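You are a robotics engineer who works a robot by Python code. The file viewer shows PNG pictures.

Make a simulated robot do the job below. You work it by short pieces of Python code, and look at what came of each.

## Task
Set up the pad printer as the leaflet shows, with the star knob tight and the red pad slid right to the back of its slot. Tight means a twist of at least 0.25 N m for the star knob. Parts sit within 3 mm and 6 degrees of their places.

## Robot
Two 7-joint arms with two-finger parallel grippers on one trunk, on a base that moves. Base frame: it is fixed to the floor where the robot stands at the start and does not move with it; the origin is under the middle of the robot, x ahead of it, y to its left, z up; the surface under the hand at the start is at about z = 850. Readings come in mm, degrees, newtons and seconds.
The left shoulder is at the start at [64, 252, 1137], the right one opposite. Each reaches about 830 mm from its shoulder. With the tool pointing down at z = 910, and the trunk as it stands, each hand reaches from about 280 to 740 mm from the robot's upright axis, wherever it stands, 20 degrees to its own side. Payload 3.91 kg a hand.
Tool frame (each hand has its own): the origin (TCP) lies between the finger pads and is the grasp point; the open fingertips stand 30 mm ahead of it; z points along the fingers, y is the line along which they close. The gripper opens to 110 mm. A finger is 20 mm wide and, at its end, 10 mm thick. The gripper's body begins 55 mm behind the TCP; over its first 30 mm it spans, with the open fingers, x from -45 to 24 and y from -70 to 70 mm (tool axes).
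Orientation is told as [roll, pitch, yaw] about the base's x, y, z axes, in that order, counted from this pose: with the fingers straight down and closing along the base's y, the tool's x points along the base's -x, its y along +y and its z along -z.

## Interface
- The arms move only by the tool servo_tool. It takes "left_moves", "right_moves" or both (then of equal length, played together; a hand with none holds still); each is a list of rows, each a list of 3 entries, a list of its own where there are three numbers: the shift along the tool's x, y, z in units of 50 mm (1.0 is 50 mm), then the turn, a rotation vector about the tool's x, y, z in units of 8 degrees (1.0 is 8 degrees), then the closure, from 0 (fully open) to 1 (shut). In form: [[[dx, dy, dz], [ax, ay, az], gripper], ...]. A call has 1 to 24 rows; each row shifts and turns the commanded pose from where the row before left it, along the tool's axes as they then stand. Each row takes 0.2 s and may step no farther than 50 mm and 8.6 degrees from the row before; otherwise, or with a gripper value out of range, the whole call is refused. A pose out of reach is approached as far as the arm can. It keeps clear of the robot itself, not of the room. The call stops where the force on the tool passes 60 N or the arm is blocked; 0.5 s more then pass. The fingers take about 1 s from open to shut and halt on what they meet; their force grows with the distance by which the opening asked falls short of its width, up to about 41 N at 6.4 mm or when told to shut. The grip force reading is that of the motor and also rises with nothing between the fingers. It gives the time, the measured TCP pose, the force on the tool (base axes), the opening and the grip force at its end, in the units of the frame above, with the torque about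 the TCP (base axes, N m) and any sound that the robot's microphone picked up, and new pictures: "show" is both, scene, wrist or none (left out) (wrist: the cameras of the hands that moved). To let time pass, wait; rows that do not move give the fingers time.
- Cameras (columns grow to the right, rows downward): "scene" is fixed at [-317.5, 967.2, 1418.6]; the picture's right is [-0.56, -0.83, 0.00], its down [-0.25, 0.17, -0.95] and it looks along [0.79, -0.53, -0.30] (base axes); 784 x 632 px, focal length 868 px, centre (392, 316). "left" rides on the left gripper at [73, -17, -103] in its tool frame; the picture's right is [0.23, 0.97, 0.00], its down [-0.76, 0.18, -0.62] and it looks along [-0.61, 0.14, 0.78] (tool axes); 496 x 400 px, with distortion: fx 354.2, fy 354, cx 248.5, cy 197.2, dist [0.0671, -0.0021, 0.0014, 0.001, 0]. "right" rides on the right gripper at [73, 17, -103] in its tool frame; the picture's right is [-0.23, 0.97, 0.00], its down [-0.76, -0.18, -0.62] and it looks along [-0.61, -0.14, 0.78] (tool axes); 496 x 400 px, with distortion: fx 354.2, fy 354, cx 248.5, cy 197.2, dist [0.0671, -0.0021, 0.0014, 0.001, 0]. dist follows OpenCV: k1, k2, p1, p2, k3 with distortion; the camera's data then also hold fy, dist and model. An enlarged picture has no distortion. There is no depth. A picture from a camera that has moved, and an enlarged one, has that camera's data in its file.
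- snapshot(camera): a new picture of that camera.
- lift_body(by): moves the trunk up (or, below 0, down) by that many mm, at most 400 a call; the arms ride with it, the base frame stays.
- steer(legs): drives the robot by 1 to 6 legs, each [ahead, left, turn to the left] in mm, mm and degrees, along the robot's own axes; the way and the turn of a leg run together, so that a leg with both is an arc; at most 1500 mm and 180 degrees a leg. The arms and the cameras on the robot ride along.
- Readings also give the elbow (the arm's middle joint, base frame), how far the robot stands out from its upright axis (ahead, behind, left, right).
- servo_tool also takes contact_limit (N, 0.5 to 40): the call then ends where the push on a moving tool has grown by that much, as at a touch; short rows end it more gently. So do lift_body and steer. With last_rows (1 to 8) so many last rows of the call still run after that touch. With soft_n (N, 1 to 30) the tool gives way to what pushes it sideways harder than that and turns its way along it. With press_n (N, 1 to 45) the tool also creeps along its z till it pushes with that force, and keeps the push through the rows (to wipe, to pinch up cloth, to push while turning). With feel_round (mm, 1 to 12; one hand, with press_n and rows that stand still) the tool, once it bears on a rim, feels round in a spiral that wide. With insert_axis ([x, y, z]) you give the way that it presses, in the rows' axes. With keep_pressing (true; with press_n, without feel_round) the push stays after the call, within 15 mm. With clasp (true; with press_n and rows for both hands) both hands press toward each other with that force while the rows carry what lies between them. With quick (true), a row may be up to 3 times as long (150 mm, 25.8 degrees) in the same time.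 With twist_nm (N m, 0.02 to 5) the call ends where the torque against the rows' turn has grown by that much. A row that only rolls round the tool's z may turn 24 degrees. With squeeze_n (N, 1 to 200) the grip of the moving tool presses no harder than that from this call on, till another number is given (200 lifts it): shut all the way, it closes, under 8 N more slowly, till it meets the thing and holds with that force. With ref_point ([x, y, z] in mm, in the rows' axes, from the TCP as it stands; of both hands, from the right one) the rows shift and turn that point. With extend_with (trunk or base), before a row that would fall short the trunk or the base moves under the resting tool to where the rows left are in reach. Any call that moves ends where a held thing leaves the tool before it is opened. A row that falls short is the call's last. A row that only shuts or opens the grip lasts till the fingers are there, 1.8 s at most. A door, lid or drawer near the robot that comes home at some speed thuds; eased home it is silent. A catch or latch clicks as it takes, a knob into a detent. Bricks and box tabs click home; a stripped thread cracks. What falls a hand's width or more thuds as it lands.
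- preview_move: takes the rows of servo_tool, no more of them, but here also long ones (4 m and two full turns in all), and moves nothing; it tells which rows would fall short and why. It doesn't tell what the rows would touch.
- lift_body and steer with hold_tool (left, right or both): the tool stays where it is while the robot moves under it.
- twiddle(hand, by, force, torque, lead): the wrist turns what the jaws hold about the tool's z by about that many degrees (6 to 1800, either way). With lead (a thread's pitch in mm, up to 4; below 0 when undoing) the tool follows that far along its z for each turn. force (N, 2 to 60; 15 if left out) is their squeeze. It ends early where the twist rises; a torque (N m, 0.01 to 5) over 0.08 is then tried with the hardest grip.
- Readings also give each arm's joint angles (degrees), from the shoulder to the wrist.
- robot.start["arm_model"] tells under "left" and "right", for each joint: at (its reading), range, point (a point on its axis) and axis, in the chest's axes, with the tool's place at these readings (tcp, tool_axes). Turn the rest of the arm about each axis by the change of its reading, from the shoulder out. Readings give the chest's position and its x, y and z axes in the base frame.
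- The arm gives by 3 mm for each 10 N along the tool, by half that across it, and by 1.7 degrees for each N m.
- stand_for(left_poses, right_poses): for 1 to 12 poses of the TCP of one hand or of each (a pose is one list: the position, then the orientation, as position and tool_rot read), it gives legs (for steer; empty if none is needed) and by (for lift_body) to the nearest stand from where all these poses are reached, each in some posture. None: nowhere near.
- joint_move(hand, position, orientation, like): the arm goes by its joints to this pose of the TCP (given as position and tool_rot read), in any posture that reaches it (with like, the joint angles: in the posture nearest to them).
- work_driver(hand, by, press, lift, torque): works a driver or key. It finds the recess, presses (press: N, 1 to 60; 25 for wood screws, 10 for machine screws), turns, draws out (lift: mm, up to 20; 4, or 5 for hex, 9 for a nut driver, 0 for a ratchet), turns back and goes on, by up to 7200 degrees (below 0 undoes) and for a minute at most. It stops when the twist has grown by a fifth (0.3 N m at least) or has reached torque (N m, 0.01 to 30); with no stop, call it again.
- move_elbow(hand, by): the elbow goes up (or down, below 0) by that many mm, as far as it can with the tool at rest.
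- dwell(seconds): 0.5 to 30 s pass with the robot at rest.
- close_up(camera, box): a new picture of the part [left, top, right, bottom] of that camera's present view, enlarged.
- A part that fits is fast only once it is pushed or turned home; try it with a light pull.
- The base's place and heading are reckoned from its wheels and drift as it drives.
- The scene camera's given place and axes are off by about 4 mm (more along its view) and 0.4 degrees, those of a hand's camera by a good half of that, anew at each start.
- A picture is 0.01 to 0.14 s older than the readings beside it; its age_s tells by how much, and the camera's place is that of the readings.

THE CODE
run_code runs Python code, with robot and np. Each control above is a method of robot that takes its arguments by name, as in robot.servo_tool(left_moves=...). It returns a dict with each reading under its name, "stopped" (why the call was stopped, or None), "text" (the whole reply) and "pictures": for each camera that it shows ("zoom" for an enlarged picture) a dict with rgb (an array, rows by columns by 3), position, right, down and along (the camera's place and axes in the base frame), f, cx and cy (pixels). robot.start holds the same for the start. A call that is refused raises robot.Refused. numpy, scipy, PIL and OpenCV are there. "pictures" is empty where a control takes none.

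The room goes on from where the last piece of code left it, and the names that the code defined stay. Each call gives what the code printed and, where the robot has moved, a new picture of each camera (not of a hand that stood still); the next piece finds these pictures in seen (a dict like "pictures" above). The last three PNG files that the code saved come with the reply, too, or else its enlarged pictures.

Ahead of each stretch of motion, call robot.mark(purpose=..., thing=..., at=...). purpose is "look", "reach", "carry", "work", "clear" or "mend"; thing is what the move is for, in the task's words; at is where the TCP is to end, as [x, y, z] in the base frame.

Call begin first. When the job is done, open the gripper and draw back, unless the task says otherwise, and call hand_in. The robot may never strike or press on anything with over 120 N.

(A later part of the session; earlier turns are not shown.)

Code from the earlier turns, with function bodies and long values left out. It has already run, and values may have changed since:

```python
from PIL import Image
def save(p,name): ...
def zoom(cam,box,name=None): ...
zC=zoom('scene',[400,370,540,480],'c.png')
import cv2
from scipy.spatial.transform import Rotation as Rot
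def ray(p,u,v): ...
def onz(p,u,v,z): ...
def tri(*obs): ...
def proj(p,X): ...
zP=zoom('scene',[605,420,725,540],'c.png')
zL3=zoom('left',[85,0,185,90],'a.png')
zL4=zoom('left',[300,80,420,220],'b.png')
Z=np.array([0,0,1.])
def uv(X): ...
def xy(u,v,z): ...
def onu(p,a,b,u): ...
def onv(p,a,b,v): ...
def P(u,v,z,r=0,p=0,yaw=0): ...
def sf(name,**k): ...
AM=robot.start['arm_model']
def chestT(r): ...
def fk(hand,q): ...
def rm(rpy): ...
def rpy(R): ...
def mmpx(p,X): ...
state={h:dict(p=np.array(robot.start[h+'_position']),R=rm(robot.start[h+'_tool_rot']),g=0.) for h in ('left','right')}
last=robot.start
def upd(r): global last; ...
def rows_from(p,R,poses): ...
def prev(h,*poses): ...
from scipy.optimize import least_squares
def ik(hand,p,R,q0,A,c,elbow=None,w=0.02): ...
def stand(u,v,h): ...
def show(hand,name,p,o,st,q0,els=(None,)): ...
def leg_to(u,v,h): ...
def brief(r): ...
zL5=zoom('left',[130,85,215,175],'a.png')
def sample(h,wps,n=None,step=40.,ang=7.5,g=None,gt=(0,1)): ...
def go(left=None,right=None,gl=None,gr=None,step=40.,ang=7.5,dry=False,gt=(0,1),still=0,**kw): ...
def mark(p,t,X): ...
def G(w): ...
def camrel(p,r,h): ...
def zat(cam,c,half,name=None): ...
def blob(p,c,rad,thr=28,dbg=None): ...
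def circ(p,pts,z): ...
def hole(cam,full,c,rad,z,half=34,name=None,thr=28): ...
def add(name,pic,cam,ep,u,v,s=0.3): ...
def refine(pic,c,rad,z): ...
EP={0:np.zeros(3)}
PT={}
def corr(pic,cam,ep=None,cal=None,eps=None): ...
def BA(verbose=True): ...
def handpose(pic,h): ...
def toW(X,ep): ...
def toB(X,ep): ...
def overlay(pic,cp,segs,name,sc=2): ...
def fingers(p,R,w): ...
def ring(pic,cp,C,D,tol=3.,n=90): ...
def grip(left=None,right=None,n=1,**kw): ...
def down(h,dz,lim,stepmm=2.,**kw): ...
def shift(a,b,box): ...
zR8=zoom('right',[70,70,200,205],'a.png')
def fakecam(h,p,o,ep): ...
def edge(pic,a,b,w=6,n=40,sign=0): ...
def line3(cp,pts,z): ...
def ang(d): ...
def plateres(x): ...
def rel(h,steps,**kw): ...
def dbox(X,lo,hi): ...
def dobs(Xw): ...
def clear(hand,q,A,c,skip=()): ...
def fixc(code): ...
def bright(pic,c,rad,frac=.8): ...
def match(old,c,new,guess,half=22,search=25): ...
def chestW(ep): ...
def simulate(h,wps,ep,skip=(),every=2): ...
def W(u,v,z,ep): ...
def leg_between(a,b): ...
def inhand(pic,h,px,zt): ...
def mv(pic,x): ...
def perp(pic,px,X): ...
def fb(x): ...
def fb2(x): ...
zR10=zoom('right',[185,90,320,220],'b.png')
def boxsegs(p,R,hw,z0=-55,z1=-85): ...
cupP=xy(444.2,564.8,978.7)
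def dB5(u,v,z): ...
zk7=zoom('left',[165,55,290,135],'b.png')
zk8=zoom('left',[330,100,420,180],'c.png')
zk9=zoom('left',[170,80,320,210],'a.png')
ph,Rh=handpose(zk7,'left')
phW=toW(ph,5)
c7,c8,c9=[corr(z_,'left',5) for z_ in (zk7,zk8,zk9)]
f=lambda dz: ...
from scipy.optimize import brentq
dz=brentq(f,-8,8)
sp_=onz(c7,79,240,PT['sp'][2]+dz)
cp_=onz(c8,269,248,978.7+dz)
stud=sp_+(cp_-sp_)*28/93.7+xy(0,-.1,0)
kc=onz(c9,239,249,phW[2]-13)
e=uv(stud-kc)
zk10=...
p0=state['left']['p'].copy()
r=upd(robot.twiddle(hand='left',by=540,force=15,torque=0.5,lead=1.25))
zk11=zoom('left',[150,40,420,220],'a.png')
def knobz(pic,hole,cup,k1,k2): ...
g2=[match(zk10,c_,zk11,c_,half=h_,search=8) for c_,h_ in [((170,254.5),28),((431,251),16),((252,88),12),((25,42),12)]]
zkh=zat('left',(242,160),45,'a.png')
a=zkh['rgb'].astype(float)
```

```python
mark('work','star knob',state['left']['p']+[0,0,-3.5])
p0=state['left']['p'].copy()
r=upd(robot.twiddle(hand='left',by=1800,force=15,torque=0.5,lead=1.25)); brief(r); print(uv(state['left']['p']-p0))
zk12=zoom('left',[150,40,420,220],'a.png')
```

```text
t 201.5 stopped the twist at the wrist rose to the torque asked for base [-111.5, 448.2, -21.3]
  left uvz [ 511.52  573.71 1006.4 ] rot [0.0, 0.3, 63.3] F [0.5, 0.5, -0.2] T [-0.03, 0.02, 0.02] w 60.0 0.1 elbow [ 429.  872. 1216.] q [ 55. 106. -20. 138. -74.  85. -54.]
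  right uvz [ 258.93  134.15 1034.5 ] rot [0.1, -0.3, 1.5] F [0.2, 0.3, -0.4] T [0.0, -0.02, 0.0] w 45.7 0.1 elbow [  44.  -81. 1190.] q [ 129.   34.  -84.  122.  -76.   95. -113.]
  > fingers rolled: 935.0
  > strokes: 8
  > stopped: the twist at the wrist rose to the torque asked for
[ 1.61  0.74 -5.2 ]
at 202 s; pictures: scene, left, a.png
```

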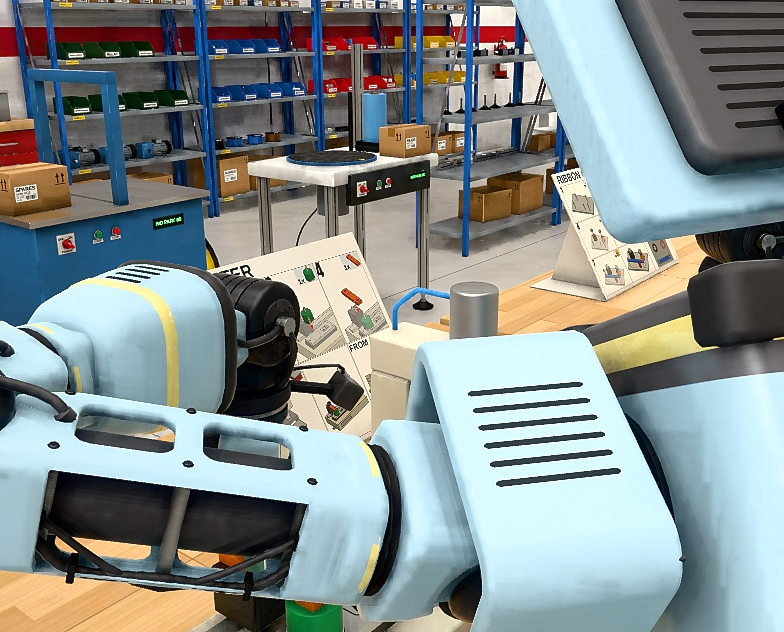

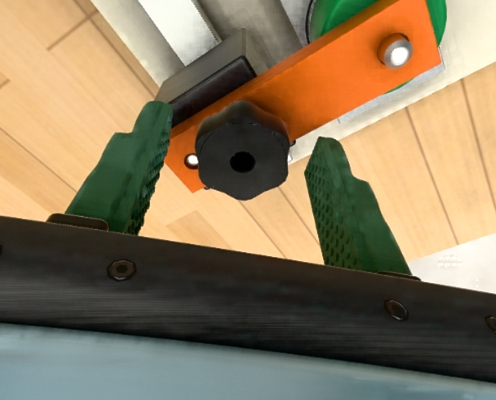

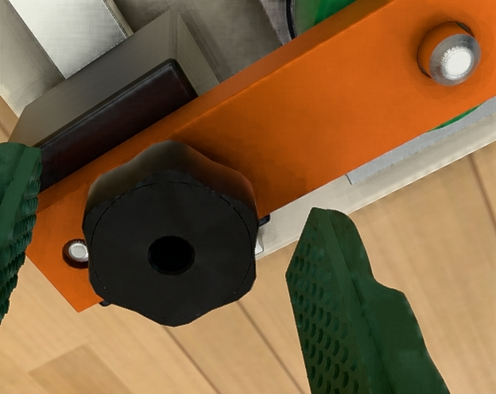

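```python
cP,cC=corr(zP,'scene'),corr(zC,'scene'); cl5=corr(zL5,'left',1); cr8=corr(zR8,'right',2); cr10=corr(zR10,'right',5); cl4=corr(zL4,'left',0); cl3=corr(zL3,'left',0)
for k in ('p1','p2','p3','p4','s1','s2','s3'): print(k,uv(PT[k]))
t=tri((cP,431,452),(cl5,339,154),(cr8,331,69),(cr10,254,91)); print('red near-left bottom',uv(t[0]),t[1]); rb=uv(t[0])
t=tri((cl5,210,129),(cr8,167,102),(cr10,125,157)); print('red near-right bottom',uv(t[0]),t[1],uv(onz(cr8,167,102,rb[2])),uv(onz(cl5,210,129,rb[2])))
print('red far-left bottom',onv(cP,181,368,rb[1]))
v1=uv(PT['p1'])[1]; print('plate side',onv(cP,417,351,v1),onv(cP,413,374,v1),onv(cP,198,278,v1),onv(cP,196,304,v1))
print('plate nose',onv(cP,436,354,v1-2),onv(cP,435,372,v1-2),onv(cP,183,275,v1-2),onv(cP,183,295,v1-2))
print('cone tip',onv(cP,330,492,87.2))
t=tri((cP,463,456),(cl5,333,138),(cr8,307,54)); print('post',uv(t[0]),t[1]); pv=uv(t[0])[1]
for px in [(398,445),(463,456),(446,436),(466,440),(452,571),(390,552),(161,358),(221,388),(213,488)]: print(px,onv(cP,*px,pv))
uS=uv(PT['s1'])[0]
for px in [(442,416),(443,451),(443,456),(441,510),(463,443),(463,496),(473,490),(473,478),(641,286),(641,321),(640,378),(620,338),(619,388),(611,395),(553,383)]: print('slot',px,onu(cC,*px,uS))
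for px in [(388,198),(381,187),(373,171),(352,172),(340,172),(333,183),(356,186),(187,211),(184,199),(178,184),(199,182),(207,182),(214,196),(204,197)]: print('slotL',px,onu(cl4,*px,uS))
Image.fromarray(cv2.resize(np.clip((zC['rgb'][270:530,400:680]/255.)**.5*300,0,255).astype(np.uint8),None,fx=3,fy=3,interpolation=cv2.INTER_CUBIC)).save('a.png')
Image.fromarray(cv2.resize(np.clip((zL4['rgb'][150:240,160:400]/255.)**.5*280,0,255).astype(np.uint8),None,fx=4,fy=4,interpolation=cv2.INTER_CUBIC)).save('b.png')
```

```text
p1 [304.85 112.89 913.57]
p2 [304.71  61.62 913.56]
p3 [356.42  61.27 913.59]
p4 [356.39 112.44 913.62]
s1 [ 411.02  361.74 1034.62]
s2 [ 410.81  293.93 1034.59]
s3 [ 480.56  294.29 1034.66]
red near-left bottom [301.1  107.06 886.42] [0.3, 0.53, 0.7, 0.29]
red near-right bottom [301.58  67.14 884.59] [0.32, 0.16, 0.44] [301.06  68.18 886.42] [300.99  67.37 886.42]
red far-left bottom [360.13 107.06 886.86]
plate side [304.39 112.89 913.25] [304.72 112.89 907.4 ] [355.77 112.89 914.09] [355.68 112.89 907.48]
plate nose [300.82 110.89 912.87] [300.6  110.89 908.46] [360.16 110.89 912.54] [359.73 110.89 907.56]
cone tip [329.58  87.2  856.24]
post [295.71 104.09 886.74] [1.15, 0.5, 1.46]
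(398, 445) [309.3  104.09 883.82]
(463, 456) [294.6  104.09 886.4 ]
(446, 436) [298.85 104.09 889.91]
(466, 440) [294.34 104.09 890.54]
(452, 571) [294.11 104.09 857.19]
(390, 552) [308.45 104.09 856.59]
(161, 358) [366.32 104.09 885.99]
(221, 388) [351.36 104.09 883.41]
(213, 488) [350.99 104.09 857.3 ]
slot (442, 416) [ 411.02  361.47 1034.3 ]
slot (443, 451) [ 411.02  360.77 1027.22]
slot (443, 456) [ 411.02  360.71 1026.23]
slot (441, 510) [ 411.02  360.79 1015.69]
slot (463, 443) [ 411.02  354.25 1026.19]
slot (463, 496) [ 411.02  353.64 1015.52]
slot (473, 490) [ 411.02  350.36 1015.37]
slot (473, 478) [ 411.02  350.5  1017.8 ]
slot (641, 286) [ 411.02  294.01 1034.49]
slot (641, 321) [ 411.02  293.41 1027.14]
slot (640, 378) [ 411.02  292.8  1015.2 ]
slot (620, 338) [ 411.02  300.88 1026.47]
slot (619, 388) [ 411.02  300.42 1016.09]
slot (611, 395) [ 411.02  303.24 1015.75]
slot (553, 383) [ 411.02  324.24 1026.31]
slotL (388, 198) [ 411.02  360.7  1035.17]
slotL (381, 187) [ 411.02  360.86 1027.9 ]
slotL (373, 171) [ 411.02  361.84 1017.  ]
slotL (352, 172) [ 411.02  354.66 1016.61]
slotL (340, 172) [ 411.02  350.66 1016.01]
slotL (333, 183) [ 411.02  346.06 1022.99]
slotL (356, 186) [ 411.02  352.97 1026.06]
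slotL (187, 211) [ 411.02  293.22 1034.06]
slotL (184, 199) [ 411.02  293.73 1026.23]
slotL (178, 184) [ 411.02  293.62 1015.92]
slotL (199, 182) [ 411.02  301.12 1015.63]
slotL (207, 182) [ 411.02  303.87 1016.04]
slotL (214, 196) [ 411.02  304.24 1025.72]
slotL (204, 197) [ 411.02  300.73 1025.89]
at 202 s; pictures: a.png, b.png
```

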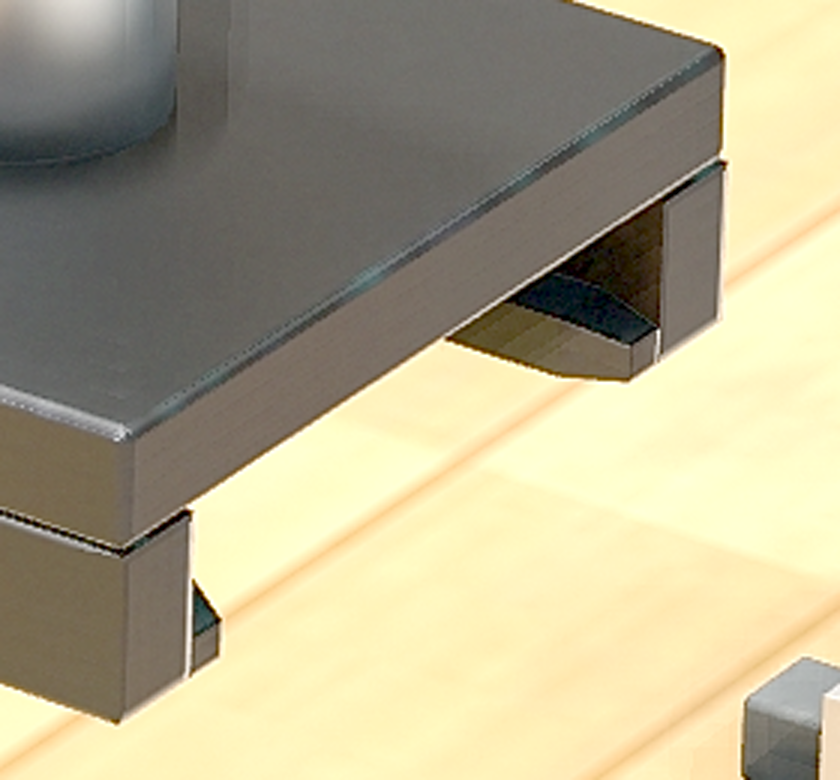

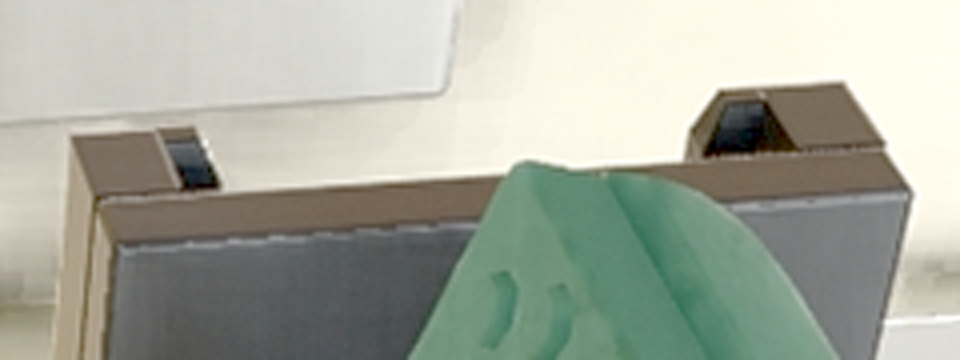

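```python
def Rpad(yaw,up=True,pitch=0):
    a=np.radians(yaw); z=np.array([np.cos(a),np.sin(a),0])*np.cos(np.radians(pitch))-Z*np.sin(np.radians(pitch)); y=np.array([np.sin(a),-np.cos(a),0])*(1 if up else -1); return np.c_[np.cross(y,z),y,z]
print(Rpad(17.6))
qR=np.array(last['right_joint angles']); rng=np.random.default_rng(0); lo,hi=np.array(AM['right']['range']).T
def sols(S_,p,R,n=14):
    out=[]
    for i in range(n):
        q0=qR if i==0 else rng.uniform(lo,hi)
        q,e,pts=ik('right',p,R,q0,*S_,w=0.003)
        if e<.3:
            q,e,pts=ik('right',p,R,q,*S_,w=0.003); out.append((q,pts))
    return out
for st in [(23,456,-22),(-150,400,18),(-170,330,18)]:
    S_=stand(*st); print(st,uv(S_[0]@np.array([20,-252,0])+S_[1]).round(0))
    for q,pts in sols(S_,xy(308,87,892),Rpad(17.6)):
        q2,e2,p2=ik('right',xy(340,327,1004),Rpad(17.6),q,*S_); q3,e3,p3=ik('right',xy(423,327,1004),Rpad(17.6),q2,*S_)
        print('  ',q.round(0),uv(pts[3]).round(0),'|',q2.round(0),round(e2,1),uv(p2[3]).round(0),'|',q3.round(0),round(e3,1))
```

```text
[[-0.    0.3   0.95]
 [ 0.   -0.95  0.3 ]
 [ 1.    0.    0.  ]]
(23, 456, -22) [ -92.  223. 1137.]
   [ 53.  51. -67. 125. -55. -28. -82.] [-162.  -33.  935.] | [  58.   10.  -83.  136.  -37.  -71. -126.] 0.0 [ 25.  89. 855.] | [  64.    3.  -78.  121.  -31.  -64. -123.] 0.0
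   [-66. 141.  39. 125. 122.  69. 133.] [ -10.  -98. 1102.] | [-66. 147.  66. 144. 153.  59. 103.] 109.6 [  30.  -86. 1111.] | [-66. 147.  72. 136. 160.  49. 102.] 137.2
   [  21.   27.  -25.  125. -146.   17.  -11.] [-183.  119.  833.] | [ -10.  -23.  -45.  136. -164.   35.  -54.] 17.5 [-120.  442.  886.] | [  11.  -23.  -41.  121. -164.   33.  -41.] 36.2
   [  13.   -2.   -5.  125. -120.   42.  -57.] [-120.  266.  807.] | [ -10.  -23.  -45.  136. -164.   35.  -54.] 17.5 [-120.  442.  886.] | [  11.  -23.  -41.  121. -164.   33.  -41.] 36.2
   [  36.   44.  -47.  125.  -37.  -17. -108.] [-183.   20.  888.] | [  41.    6.  -72.  136.  -36.  -60. -142.] 0.0 [-27. 160. 816.] | [  48.   -2.  -67.  121.  -31.  -55. -140.] 0.0
   [ 30.  39. -38. 125. 164.  14.  47.] [-187.   51.  867.] | [ 29.   1. -65. 136. 147.  52.  25.] 0.0 [-60. 220. 805.] | [ 38.  -7. -60. 121. 152.  49.  26.] 0.0
   [ 64.  53. -81. 125. -59. -34. -73.] [-145.  -56.  962.] | [  67.   10.  -89.  136.  -36.  -77. -117.] 0.0 [ 54.  60. 885.] | [  72.    5.  -84.  121.  -30.  -68. -114.] 0.0
   [  24.   32.  -30.  125. -164.   14.   10.] [-187.   91.  845.] | [ -10.  -23.  -45.  136. -164.   35.  -54.] 17.5 [-120.  442.  886.] | [  11.  -23.  -41.  121. -164.   33.  -41.] 36.2
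(-150, 400, 18) [ -89.  148. 1137.]
   [ 15. -23.  27. 130.  53. -40. 118.] [-127.  264.  827.] | [ 17. -23. -22. 132. -24. -37. 172.] 22.9 [-110.  288.  835.] | [ 33. -23. -14. 118. -19. -36. 172.] 25.4
   [   5.   31.   -6.  130.  -41.  -26. -115.] [-168.  -23.  861.] | [  31.   -3.  -37.  130.  -47.  -56. -148.] 0.0 [-40. 183. 809.] | [  42.   -4.  -31.  116.  -41.  -52. -146.] 0.0
   [  97.   68. -124.  130.  129.   80.  122.] [  44. -152. 1071.] | [ 102.   26. -104.  130.  159.  107.   97.] 0.0 [ 211.   30. 1050.] | [ 104.   26. -101.  116.  163.   92.  100.] 0.0
   [  5.  29.  -4. 130. 143.  24.  60.] [-172.  -10.  855.] | [ 30.  -5. -36. 130. 133.  54.  29.] 0.0 [-49. 195. 809.] | [ 41.  -6. -29. 116. 139.  50.  31.] 0.0
   [   4.   17.    3.  130.  -13.  -19. -151.] [-182.   49.  832.] | [  21.  -19.  -28.  130.  -43.  -42. -167.] 0.0 [-95. 268. 826.] | [  35.  -19.  -21.  116.  -38.  -40. -165.] 0.0
   [  4.  18.   2. 130. 164.  19.  33.] [-182.   43.  834.] | [ 22. -17. -29. 130. 136.  43.  15.] 0.0 [-90. 259. 822.] | [ 36. -17. -22. 116. 141.  42.  17.] 0.0
   [  6.   6.   9. 130.  18. -20. 172.] [-181.  110.  818.] | [ 17. -23. -22. 132. -24. -37. 172.] 22.9 [-110.  288.  835.] | [ 33. -23. -14. 118. -19. -36. 172.] 25.4
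(-170, 330, 18) [-109.   78. 1137.]
   [ -66.  137.   36.  128.  -36. -100.  -50.] [ 145. -137. 1101.] | [-66. 147.  71. 131. -13. -86. -76.] 89.0 [ 185.  -80. 1113.] | [-66. 147.  74. 119. -11. -74. -76.] 91.0
   [  10.  -10.    4.  128. -164.   22.  -23.] [-178.  133.  815.] | [  17.  -23.  -19.  118. -164.   14.  -42.] 88.0 [-131.  217.  834.] | [  34.  -23.  -11.  104. -164.   16.  -37.] 86.1
   [ -66.  137.   36.  128.  -36. -100.  -50.] [ 145. -137. 1101.] | [-66. 147.  71. 131. -13. -86. -76.] 89.0 [ 185.  -80. 1113.] | [-66. 147.  74. 119. -11. -74. -76.] 91.0
   [  10.  -10.    4.  128. -164.   22.  -23.] [-178.  133.  815.] | [  17.  -23.  -19.  118. -164.   14.  -42.] 88.0 [-131.  217.  834.] | [  34.  -23.  -11.  104. -164.   16.  -37.] 86.1
   [  9.  -5.   1. 128.   4. -21. 172.] [-180.  104.  812.] | [ 22. -23. -26. 124. -25. -35. 172.] 52.3 [-107.  220.  835.] | [ 37. -23. -17. 110. -19. -33. 172.] 54.4
   [ 27.  45. -39. 128. 128.  53.  84.] [ -84. -145.  890.] | [ 51.   2. -55. 117. 129.  73.  51.] 0.0 [ 42.  90. 840.] | [ 59.   1. -49. 103. 135.  65.  55.] 0.0
   [ 54.  57. -72. 128. 129.  70.  99.] [  -6. -186.  959.] | [ 71.  12. -73. 117. 140.  91.  68.] 0.0 [130.  36. 907.] | [ 76.  11. -69. 103. 146.  79.  72.] 0.0
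   [ 27.  45. -39. 128. 128.  53.  84.] [ -84. -145.  889.] | [ 51.   2. -55. 117. 129.  73.  51.] 0.0 [ 42.  91. 839.] | [ 59.   1. -49. 103. 135.  65.  55.] 0.0
   [ 70.  58. -90. 128. -49. -77. -75.] [  27. -190.  990.] | [  82.   14.  -83.  117.  -33.  -98. -103.] 0.0 [165.  24. 953.] | [ 86.  14. -80. 103. -28. -85. -99.] 0.0
at 202 s; pictures: none, as the robot has not moved
```

```python
pl=state['left']['p']
WL=[(pl+[0,0,40],state['left']['R']),(W(525,605,1055,5),[0,0,60])]
go(left=WL,dry=True)
mark('clear','star knob',WL[-1][0])
r=go(left=WL,step=25,gl=G(70))
L23=robot.snapshot(camera='left')['pictures']['left']; zk13=zoom('left',[150,0,420,150],'a.png')
SD=stand(-135,400,16)
qpre,e,pts=ik('right',xy(235,87,925),Rpad(17.6),np.array([60,50,-70,130,-50,-45,-85.]),*SD,elbow=960); print(qpre,e,uv(pts[3]))
qR=np.array(last['right_joint angles'])
for t in np.linspace(0,1,9):
    p,R,pts=fk('right',qR+(qpre-qR)*t); p=SD[0]@p+SD[1]; R=SD[0]@R; print(round(t,2),uv(p).round(0),'tip',uv(p+30*R[:,2]).round(0),'cam',uv(p+R@np.array([85,17,-115])).round(0),'wrist',uv(SD[0]@pts[5]+SD[1]).round(0),'elbow',uv(SD[0]@pts[3]+SD[1]).round(0))
q=qpre
for p_ in [(308,87,892),(300,87,960),(300,250,1004),(340,327,1004),(423,327,1004)]:
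    q,e,pts=ik('right',xy(*p_),Rpad(17.6),q,*SD); print(p_,q.round(0),round(e,1),uv(pts[3]).round(0))
```

```text
4 rows: every row is in reach
t 202.9 stopped None base [-111.5, 448.1, -21.3]
  left uvz [ 524.75  613.78 1055.8 ] rot [-0.2, 0.2, 60.0] F [0.8, 0.7, -1.6] T [0.0, 0.0, 0.03] w 70.1 0.0 elbow [ 387.  890. 1248.] q [ 66. 114. -27. 134. -67.  87. -69.]
  right uvz [ 258.93  134.15 1034.5 ] rot [0.2, -0.3, 1.5] F [0.2, 1.1, 0.6] T [-0.03, -0.02, 0.03] w 45.7 0.0 elbow [  39.  -81. 1191.] q [ 128.   34.  -85.  122.  -76.   94. -114.]
  > left joints allow a turn about the tool's z of: [100.0, -260.0]
[ -7.75  55.29 -13.26 144.   -60.28 -46.33 -86.94] 1.3470846098284097 [-178.73 -120.88  960.01]
0.0 [ 245.  281. 1038.] tip [ 245.  281. 1008.] cam [ 158.  267. 1153.] wrist [ 243.  280. 1228.] elbow [ 199.  -24. 1196.]
0.12 [ 210.  341. 1009.] tip [204. 354. 983.] cam [ 147.  282. 1125.] wrist [ 247.  260. 1177.] elbow [ 196.  -38. 1115.]
0.25 [ 190.  381. 1015.] tip [182. 404. 997.] cam [ 142.  288. 1114.] wrist [ 243.  236. 1126.] elbow [ 169.  -51. 1041.]
0.38 [ 196.  392. 1034.] tip [ 190.  421. 1027.] cam [ 146.  280. 1109.] wrist [ 230.  210. 1075.] elbow [124. -64. 980.]
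0.5 [ 222.  371. 1044.] tip [ 224.  401. 1047.] cam [ 157.  255. 1100.] wrist [ 207.  182. 1028.] elbow [ 65. -77. 936.]
0.62 [ 253.  321. 1034.] tip [ 265.  347. 1042.] cam [ 166.  217. 1083.] wrist [174. 155. 986.] elbow [ -1. -88. 913.]
0.75 [ 272.  250. 1004.] tip [ 294.  269. 1012.] cam [ 166.  169. 1057.] wrist [134. 130. 954.] elbow [ -68. -100.  911.]
0.88 [267. 169. 963.] tip [295. 179. 967.] cam [ 150.  118. 1030.] wrist [ 90. 107. 933.] elbow [-129. -110.  928.]
1.0 [236.  87. 924.] tip [266.  87. 924.] cam [ 120.   70. 1009.] wrist [ 46.  88. 923.] elbow [-179. -121.  960.]
(308, 87, 892) [ 10.  49. -21. 131. -54. -41. -91.] 0.0 [-128.  -97.  912.]
(300, 87, 960) [ 13.  57. -19. 142. -40. -49. -98.] 0.0 [-109. -128.  948.]
(300, 250, 1004) [  36.   23.  -45.  144.  -43.  -70. -132.] 0.0 [-18.  30. 830.]
(340, 327, 1004) [  43.   10.  -51.  130.  -48.  -71. -134.] 0.0 [ 28. 109. 824.]
(423, 327, 1004) [  52.    8.  -45.  116.  -41.  -64. -131.] 0.0 [ 76. 115. 845.]
at 203 s; pictures: scene, left, a.png
```

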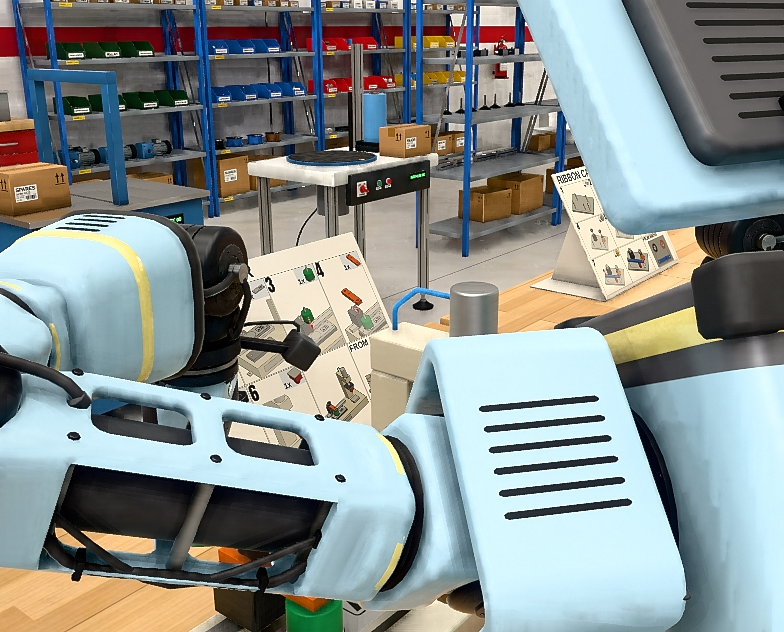

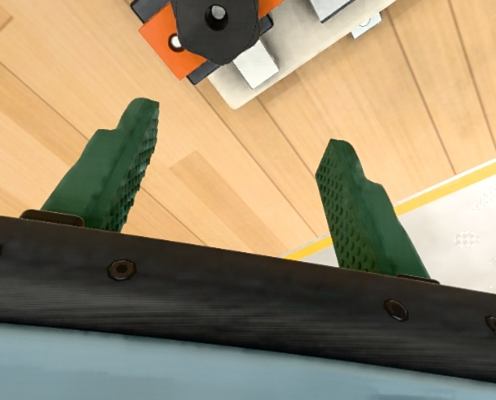

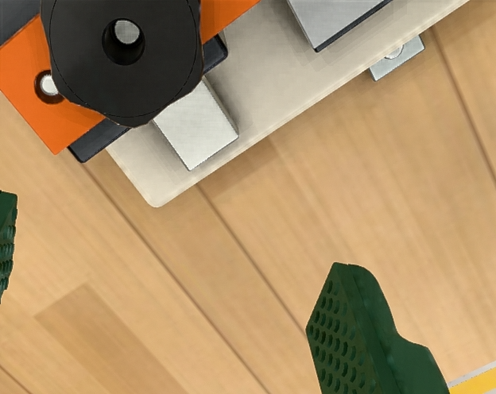

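```python
SD=stand(-195,400,16)
qpre,e,pts=ik('right',xy(235,87,925),Rpad(17.6),np.array([40,50,-50,130,-50,-45,-85.]),*SD,elbow=940); print(qpre,e,uv(pts[3]))
q=qpre
for p_ in [(308,87,892),(300,87,960),(300,170,1004),(300,250,1004),(340,327,1004),(423,327,1004)]:
    q,e,pts=ik('right',xy(*p_),Rpad(17.6),q,*SD); print(p_,q.round(0),round(e,1),uv(pts[3]).round(0))
mark('reach','red pad',W(308,87,892,5))
b=uv(toB(xy(-195,400,0),5))
r=upd(robot.steer(legs=[leg_to(b[0],b[1],16.8)])); brief(r); print(r['stands out'],uv(np.r_[r['robot x, y, heading'][:2],0]))
```

```text
[ 10.43  55.53 -21.5  137.44 -49.3  -46.83 -92.09] 0.013869523839564515 [-180.93 -121.38  940.01]
(308, 87, 892) [ 25.  47. -27. 122. -47. -39. -94.] 0.0 [-133.  -90.  901.]
(300, 87, 960) [  29.   55.  -27.  132.  -33.  -48. -101.] 0.0 [-117. -119.  935.]
(300, 170, 1004) [  43.   41.  -37.  138.  -28.  -63. -118.] 0.0 [-55. -64. 893.]
(300, 250, 1004) [  48.   26.  -47.  134.  -36.  -70. -125.] 0.0 [-19.  12. 857.]
(340, 327, 1004) [  55.   13.  -52.  121.  -41.  -71. -126.] 0.0 [ 25.  89. 854.]
(423, 327, 1004) [  62.   10.  -48.  105.  -36.  -62. -122.] 0.0 [ 65. 101. 880.]
t 205.2 stopped None base [-307.0, 318.7, 15.1]
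  left uvz [ 117.23  816.12 1054.9 ] rot [-0.2, 0.0, 96.4] F [0.0, 0.0, 0.3] T [-0.01, 0.04, 0.02] w 70.1 0.1 elbow [-160.  956. 1247.] q [ 66. 114. -27. 134. -67.  87. -69.]
  right uvz [ 188.68  273.59 1034.7 ] rot [0.1, -0.2, 37.8] F [0.6, 0.9, 0.0] T [0.0, -0.02, -0.01] w 45.7 0.1 elbow [ 136.  -31. 1192.] q [ 128.   34.  -85.  122.  -77.   94. -114.]
[442.0, 291.0, 640.0, 474.0] [-193.49  397.97    0.  ]
at 205 s; pictures: scene, right, left
```

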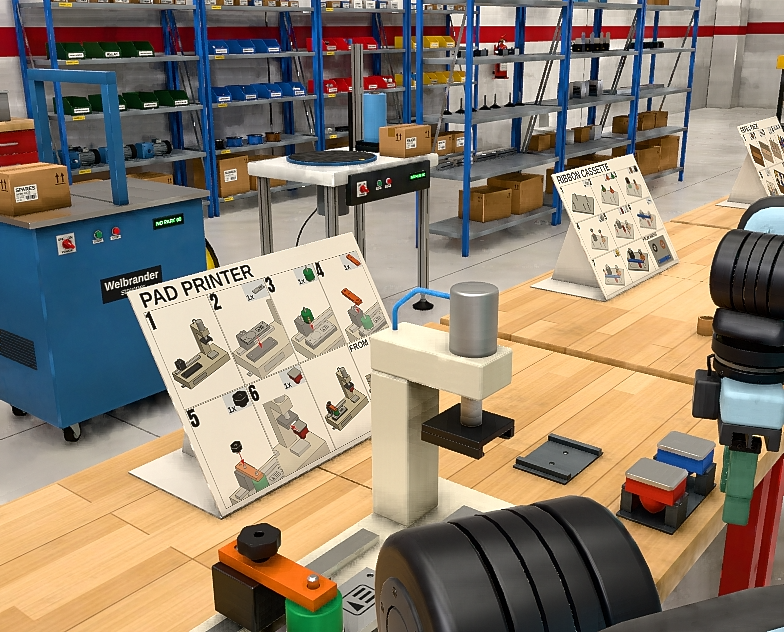

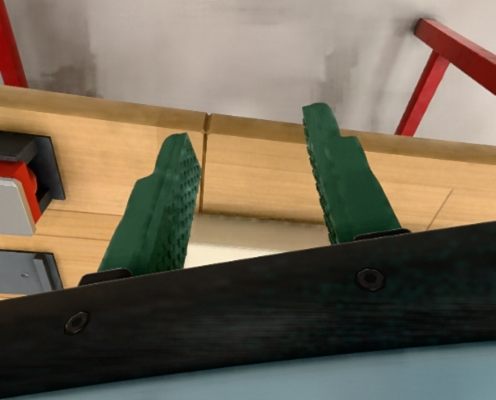

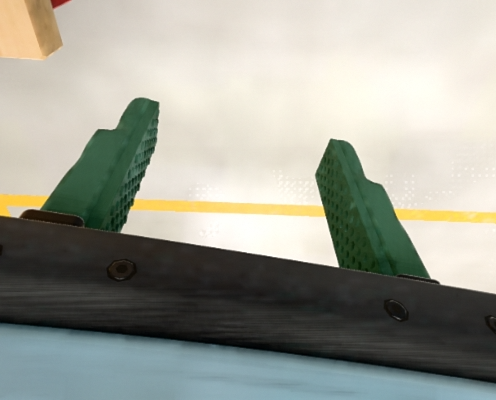

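```python
R16=seen['right']
zKn=zoom('scene',[205,512,345,632],'a.png'); zR11=zoom('right',[0,120,100,245],'b.png'); zSl=zoom('scene',[465,405,525,465],'c.png')
ck_=corr(zKn,'scene')
EP[6]=EP[5].copy()
for k in ('p1','p4','rk1','rk2'): print(k,proj(corr(zR11,'right',6),PT[k]))
m,d,sd=line3(corr(R16,'right'),edge(R16,(10,106),(170,128),w=4),851); print(ang(d),sd,uv(m))
m2,d,sd=line3(corr(R16,'right'),edge(R16,(365,151),(490,164),w=4),851); print(ang(d),sd,uv(m2),ang(m2-m))
```

```text
p1 [121.7  234.88]
p4 [170.46 378.86]
rk1 [212.65  81.59]
rk2 [260.68 270.03]
106.89025968951513 0.0977135710073231 [274.   148.78 851.  ]
106.95387459223784 0.1531160592536229 [279.59 454.72 851.  ] 106.95295426120441
at 205 s; pictures: a.png, b.png, c.png
```

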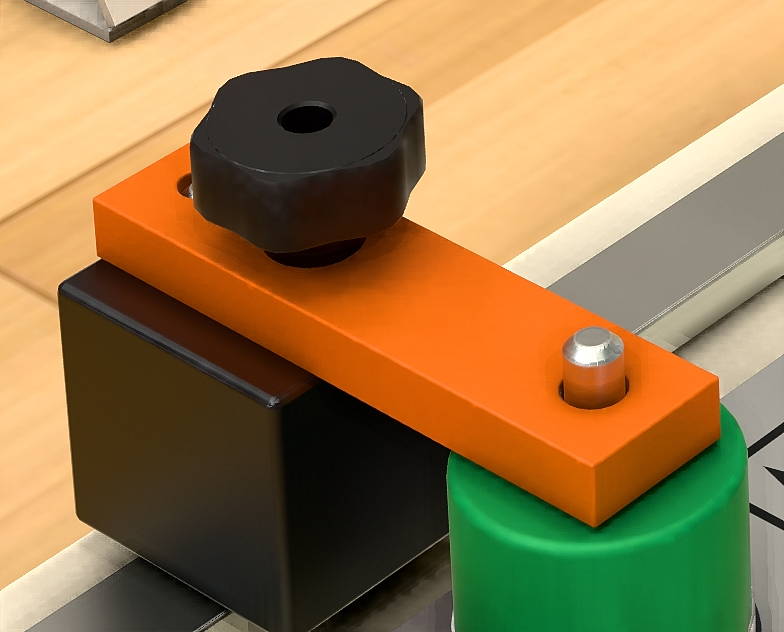

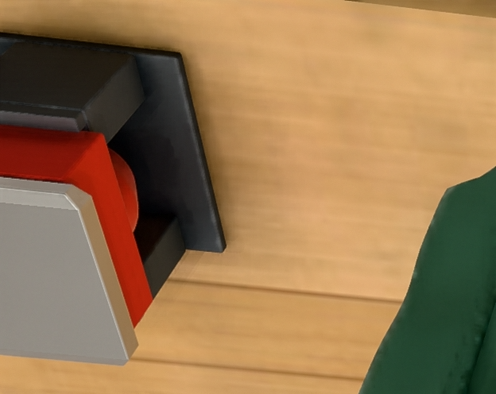

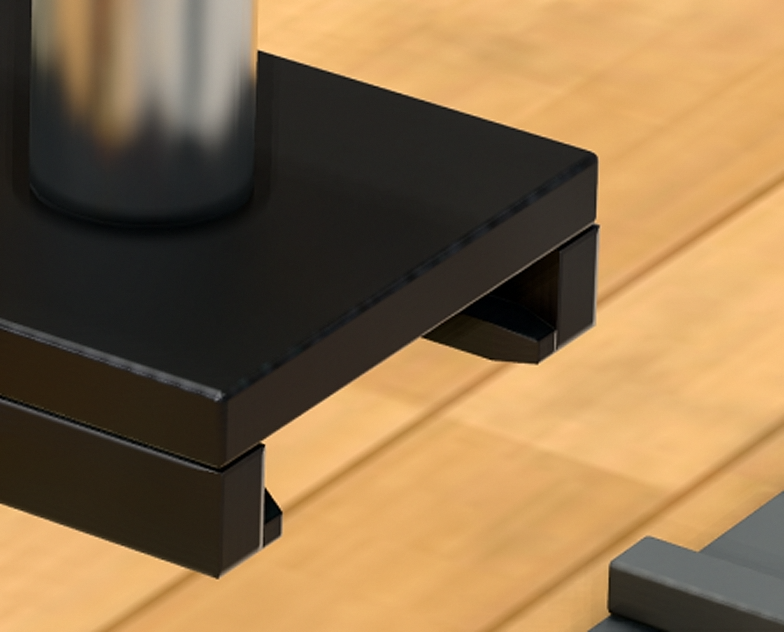

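```python
print('knob top',onv(ck_,306,117,564.6),'bar top',onv(ck_,595,466,550.2),onv(ck_,596,526,550.2))
cr=corr(zR11,'right'); e6=0.6; Rz=Rot.from_euler('z',e6,degrees=True).as_matrix()
ts=np.array([PT[k]-Rz@onz(cr,*c_,PT[k][2]) for k,c_ in [('p1',(79,209)),('p4',(127,358)),('rk1',(181,53)),('rk2',(223,250))]]); print(ts)
EP[6]=np.r_[ts.mean(0)[:2],e6]
pre=W(235,87,925,6); Rpre=Rpad(17.5-e6); A,c=chestT(last)
qpre,e,pts=ik('right',pre,Rpre,qpre,A,c,elbow=945); print(qpre,e,uv(toW(pts[3],6)))
qR=np.array(last['right_joint angles'])
for t in np.linspace(0,1,7):
    p,R,pts=fk('right',qR+(qpre-qR)*t); p=toW(A@p+c,6); R=A@R; print(round(t,2),'tip',uv(p+30*R[:,2]).round(0),'wrist',uv(toW(A@pts[5]+c,6)).round(0))
o=rpy(Rpre); print(o,np.abs(rm(o)-Rpre).max())
```

```text
knob top [510.17 564.6  993.62] bar top [459.2  550.2  939.03] [459.46 550.2  926.93]
[[0.31 1.35 0.  ]
 [0.04 1.58 0.  ]
 [1.93 0.64 0.  ]
 [0.19 1.9  0.  ]]
[ 13.56  57.82 -25.58 138.24 -49.57 -50.02 -90.72] 0.0027192629944683506 [-169.27 -132.59  945.  ]
0.0 tip [ 186.  277. 1004.] wrist [ 185.  276. 1224.]
0.17 tip [142. 366. 987.] wrist [ 193.  247. 1165.]
0.33 tip [ 140.  413. 1024.] wrist [ 188.  214. 1105.]
0.5 tip [ 186.  399. 1058.] wrist [ 169.  180. 1046.]
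0.67 tip [ 249.  326. 1051.] wrist [137. 146. 993.]
0.83 tip [285. 213. 998.] wrist [ 94. 115. 952.]
1.0 tip [265.  86. 925.] wrist [ 45.  89. 925.]
solution.py:74: UserWarning: Gimbal lock detected. Setting third angle to zero since it is not possible to uniquely determine all angles.
[163.1  90.    0. ] 1.4051260155412137e-16
at 205 s; pictures: none, as the robot has not moved
```

```python
import warnings; warnings.filterwarnings('ignore')
mark('reach','red pad',W(308,87,892,6))
r=upd(robot.joint_move(hand='right',position=[float(a) for a in pre],orientation=[float(a) for a in o],like=[float(a) for a in qpre])); brief(r)
R17=robot.snapshot(camera='right')['pictures']['right']
def err(h,R): return Rot.from_matrix(state[h]['R']@R.T).as_rotvec(degrees=True)
print(err('right',Rpre))
c_=proj(corr(R17,'right',6),xy(325,87,900)); print(c_); zR12=zat('right',c_,75,'a.png'); zS6=zoom('scene',[605,420,784,560],'b.png')
```

```text
t 210.2 stopped None base [-307.5, 318.4, 15.2]
  left uvz [ 114.29  815.81 1057.1 ] rot [-0.3, 0.0, 96.5] F [0.4, 0.5, 0.1] T [0.0, 0.01, 0.03] w 70.1 0.0 elbow [-159.  957. 1248.] q [ 66. 114. -27. 134. -67.  87. -69.]
  right uvz [234.01  84.   925.6 ] rot [-77.0, 89.8, 119.8] F [-0.9, 0.5, 0.4] T [-0.01, 0.01, 0.0] w 45.7 0.0 elbow [-167. -135.  948.] q [ 15.  59. -27. 138. -50. -51. -90.]
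[ 0.17  0.1  -0.1 ]
[256.54 122.43]
at 210 s; pictures: scene, right, a.png, b.png
```

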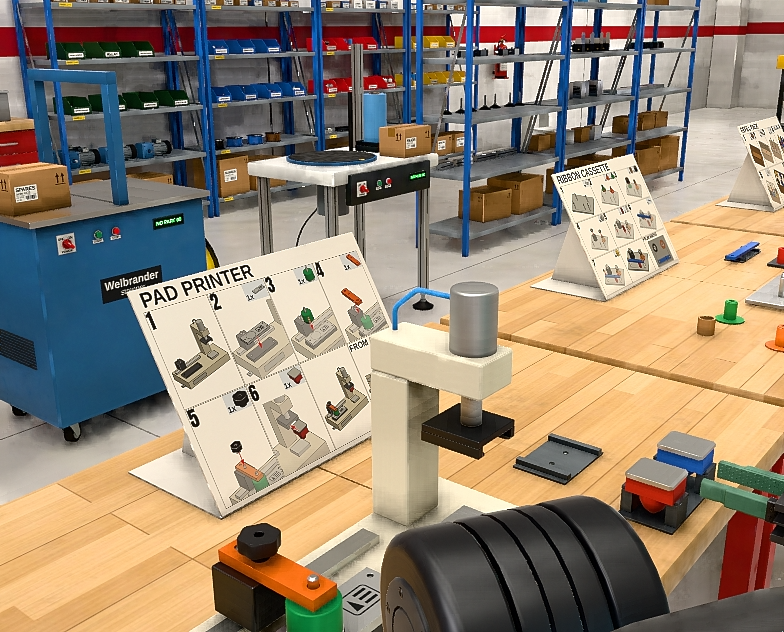

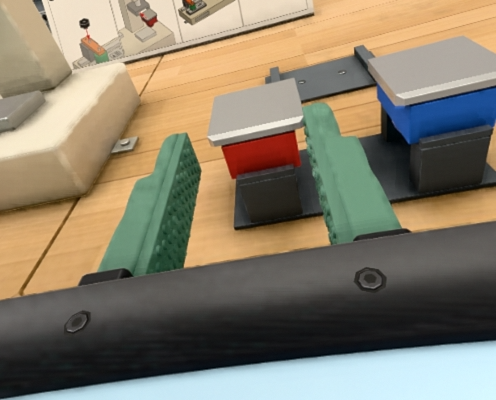

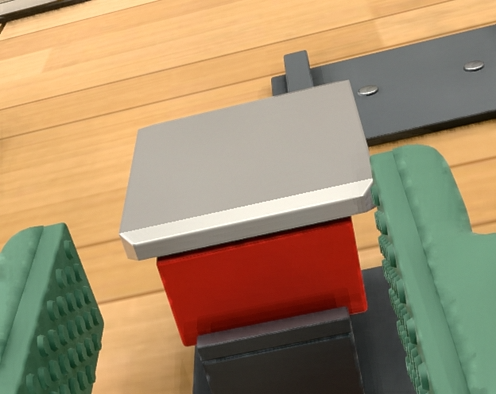

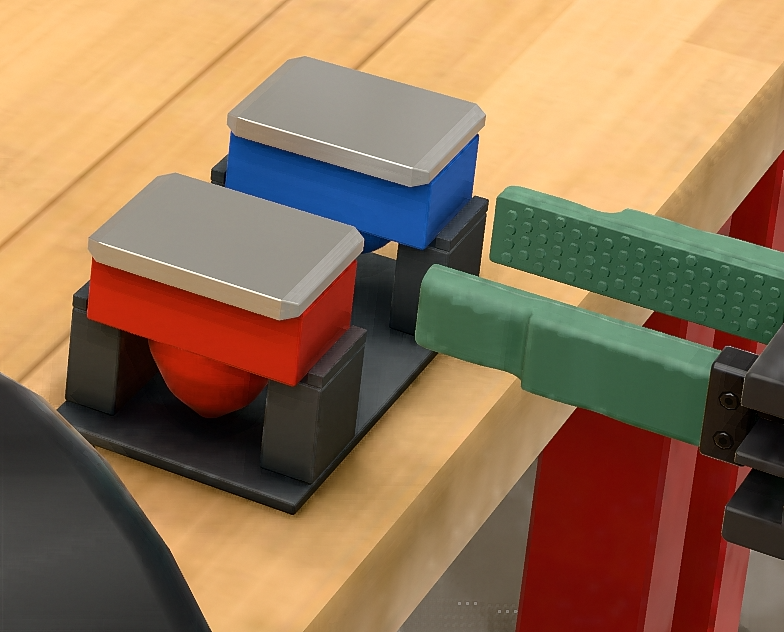

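```python
RB1=xy(301.1,107.06,886.4);RB2=xy(301.0,67.3,886.4)
def regcam(pic,h,ep,obs,sp=4.,sr=.3):
    cp=corr(pic,h,ep)
    f=lambda x:np.concatenate([perp(mv(cp,x),px,X)/s_ for px,X,s_ in obs]+[x[:3]/sp,x[3:6]/np.array([sr,sr,max(sr,.5)])])
    s=least_squares(f,np.zeros(6)); p,R=handpose(pic,h); p=toW(p,ep); R=Rot.from_euler('z',EP[ep][2],degrees=True).as_matrix()@R
    Rr=Rot.from_rotvec(s.x[3:],degrees=True).as_matrix(); p2=cp['position']+s.x[:3]+Rr@(p-cp['position'])
    print('reg',uv(s.x[:3]),uv(s.x[3:]),round(np.sqrt((s.fun**2).mean()),2)); return p2,Rr@R,s.x
pH,RH,x_=regcam(zR12,'right',6,[((120,233),PT['p1'],.25),((372,177),PT['p2'],.25),((349,80),PT['p3'],.25),((138,129),PT['p4'],.25),((184,345),RB1,.4),((367,311),RB2,.4)])
rd=toW(np.array(last['right_position']),6); print('hand by cam',uv(pH),'reading',uv(rd),ang(RH[:,2]))
overlay(zS6,corr(zS6,'scene'),fingers(pH,RH,45.7),'a.png',sc=1)
overlay(R17,corr(R17,'right'),fingers(*handpose(R17,'right'),45.7),'b.png')
zz=zoom('right',[170,0,330,50],'c.png')
```

```text
reg [ 4.38 -0.31  2.8 ] [ 0.03 -0.08  0.34] 0.63
hand by cam [238.64  87.51 928.48] reading [234.12  87.55 925.6 ] 17.690636421233776
at 210 s; pictures: a.png, b.png, c.png
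```

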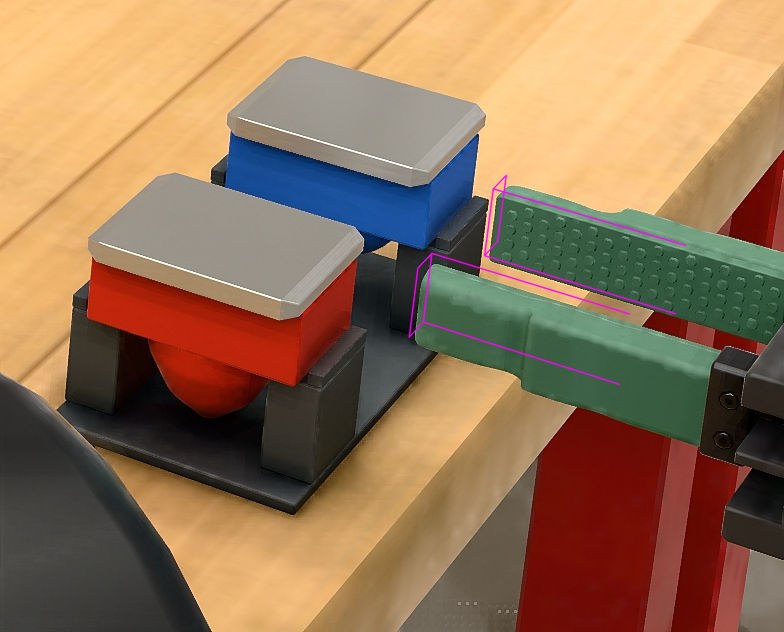

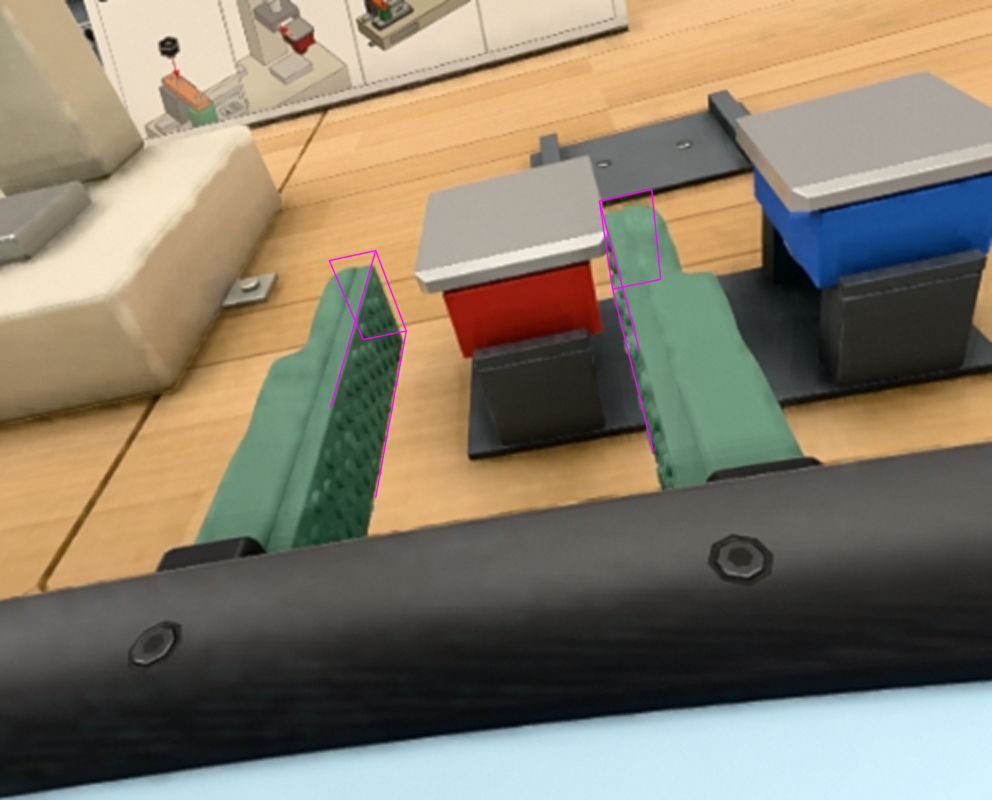

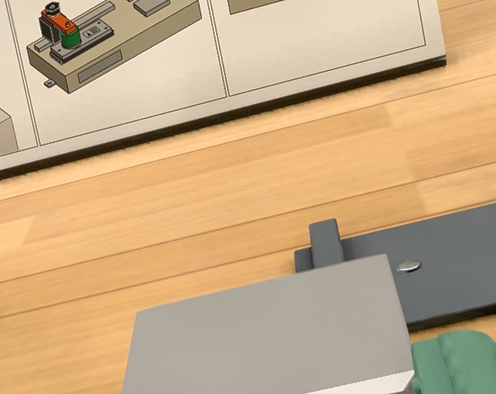

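```python
Rg=Rot.from_euler('z',17.45-ang(RH[:,2]),degrees=True).as_matrix()@state['right']['R']
Rg=Rpad(ang(Rg[:,2]))
WP=[(W(246,87.3,902,6),Rg),(W(270,87.2,890.5,6),Rg),(W(307,87.0,890,6),Rg)]
go(right=WP,dry=True)
mark('reach','red pad',WP[-1][0])
r=go(right=WP,step=14,gr=G(60),gt=(0,.4),still=1); print(err('right',Rg))
R18=robot.snapshot(camera='right')['pictures']['right']; zR13=zoom('right',[130,10,370,210],'a.png'); zS7=zoom('scene',[605,440,745,550],'b.png')
```

```text
4 rows: every row is in reach
t 212.3 stopped None base [-307.5, 318.4, 15.2]
  left uvz [ 114.17  815.75 1057.1 ] rot [-0.3, 0.0, 96.5] F [-0.3, -0.1, -0.3] T [-0.02, 0.0, 0.03] w 70.1 0.0 elbow [-159.  957. 1248.] q [ 66. 114. -27. 134. -67.  87. -69.]
  right uvz [307.05  81.61 889.8 ] rot [-74.1, 89.8, 122.8] F [-0.1, 0.7, 0.2] T [0.02, 0.0, -0.03] w 59.2 0.1 elbow [-126. -105.  908.] q [ 28.  50. -32. 122. -48. -43. -91.]
  > right joints allow a turn about the tool's z of: [240.0, -100.0]
[0.17 0.11 0.34]
at 212 s; pictures: scene, right, a.png, b.png
```

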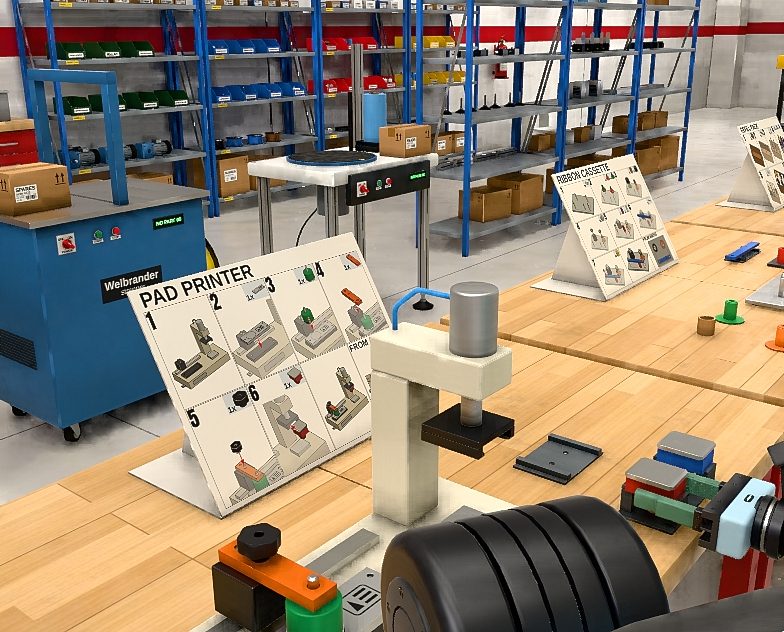

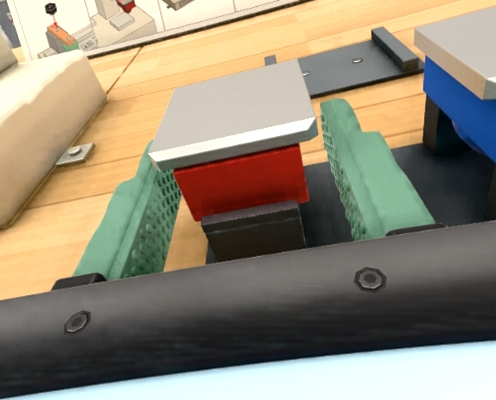

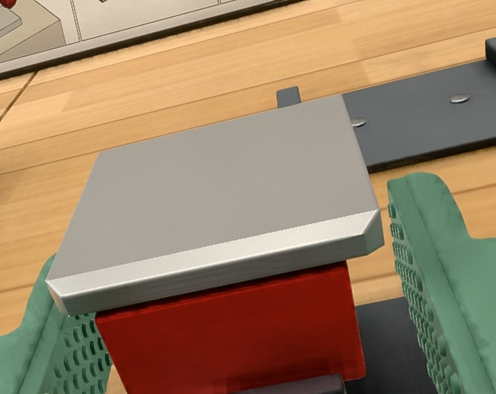

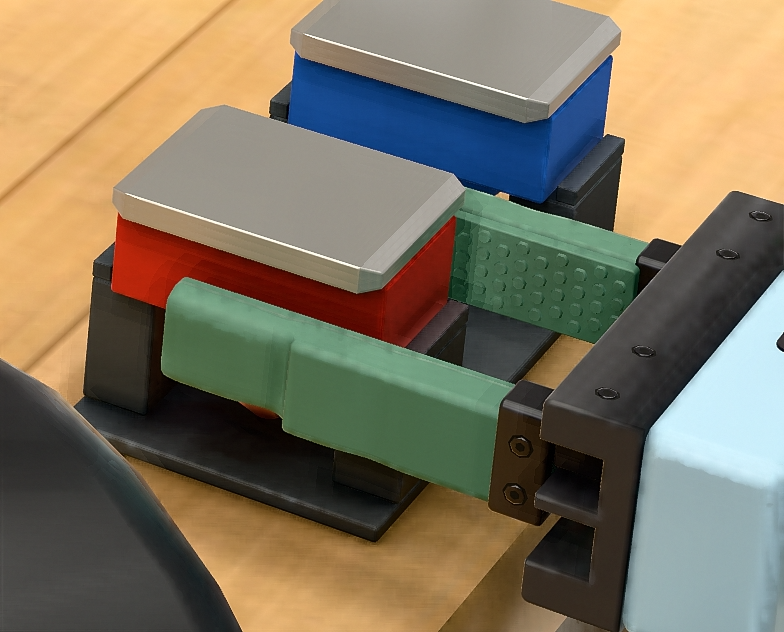

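```python
pH,RH,x_=regcam(zR13,'right',6,[((46,279),PT['p1'],.2),((379,209),PT['p2'],.2),((342,94),PT['p3'],.2),((100,152),PT['p4'],.2),((364,377),RB2,.4)])
rd=toW(np.array(last['right_position']),6); print('hand by cam',uv(pH),'reading',uv(rd),ang(RH[:,2]),np.degrees(np.arcsin(RH[2,1:])))
c7=corr(zS7,'scene'); vin=uv(pH)[1]+29.6
for px in [(190,277),(330,328),(515,384)]: print('finger top inner edge',onv(c7,*px,vin+.7))
for px in [(464,188),(560,216),(640,242)]: print('other',onv(c7,*px,vin-59.2-10))
overlay(zS7,c7,fingers(pH,RH,59.2),'a.png',sc=1)
```

```text
reg [4.27 0.26 1.78] [-0.2  -0.15  0.4 ] 0.53
hand by cam [312.41  86.57 892.67] reading [307.18  85.93 889.8 ] 17.707689034202655 [-0.01  0.22]
finger top inner edge [339.38 116.87 901.02]
finger top inner edge [308.54 116.87 899.79]
finger top inner edge [269.68 116.87 900.77]
other [306.65  46.97 903.41]
other [285.58  46.97 903.68]
other [268.33  46.97 903.29]
at 212 s; pictures: a.png
```

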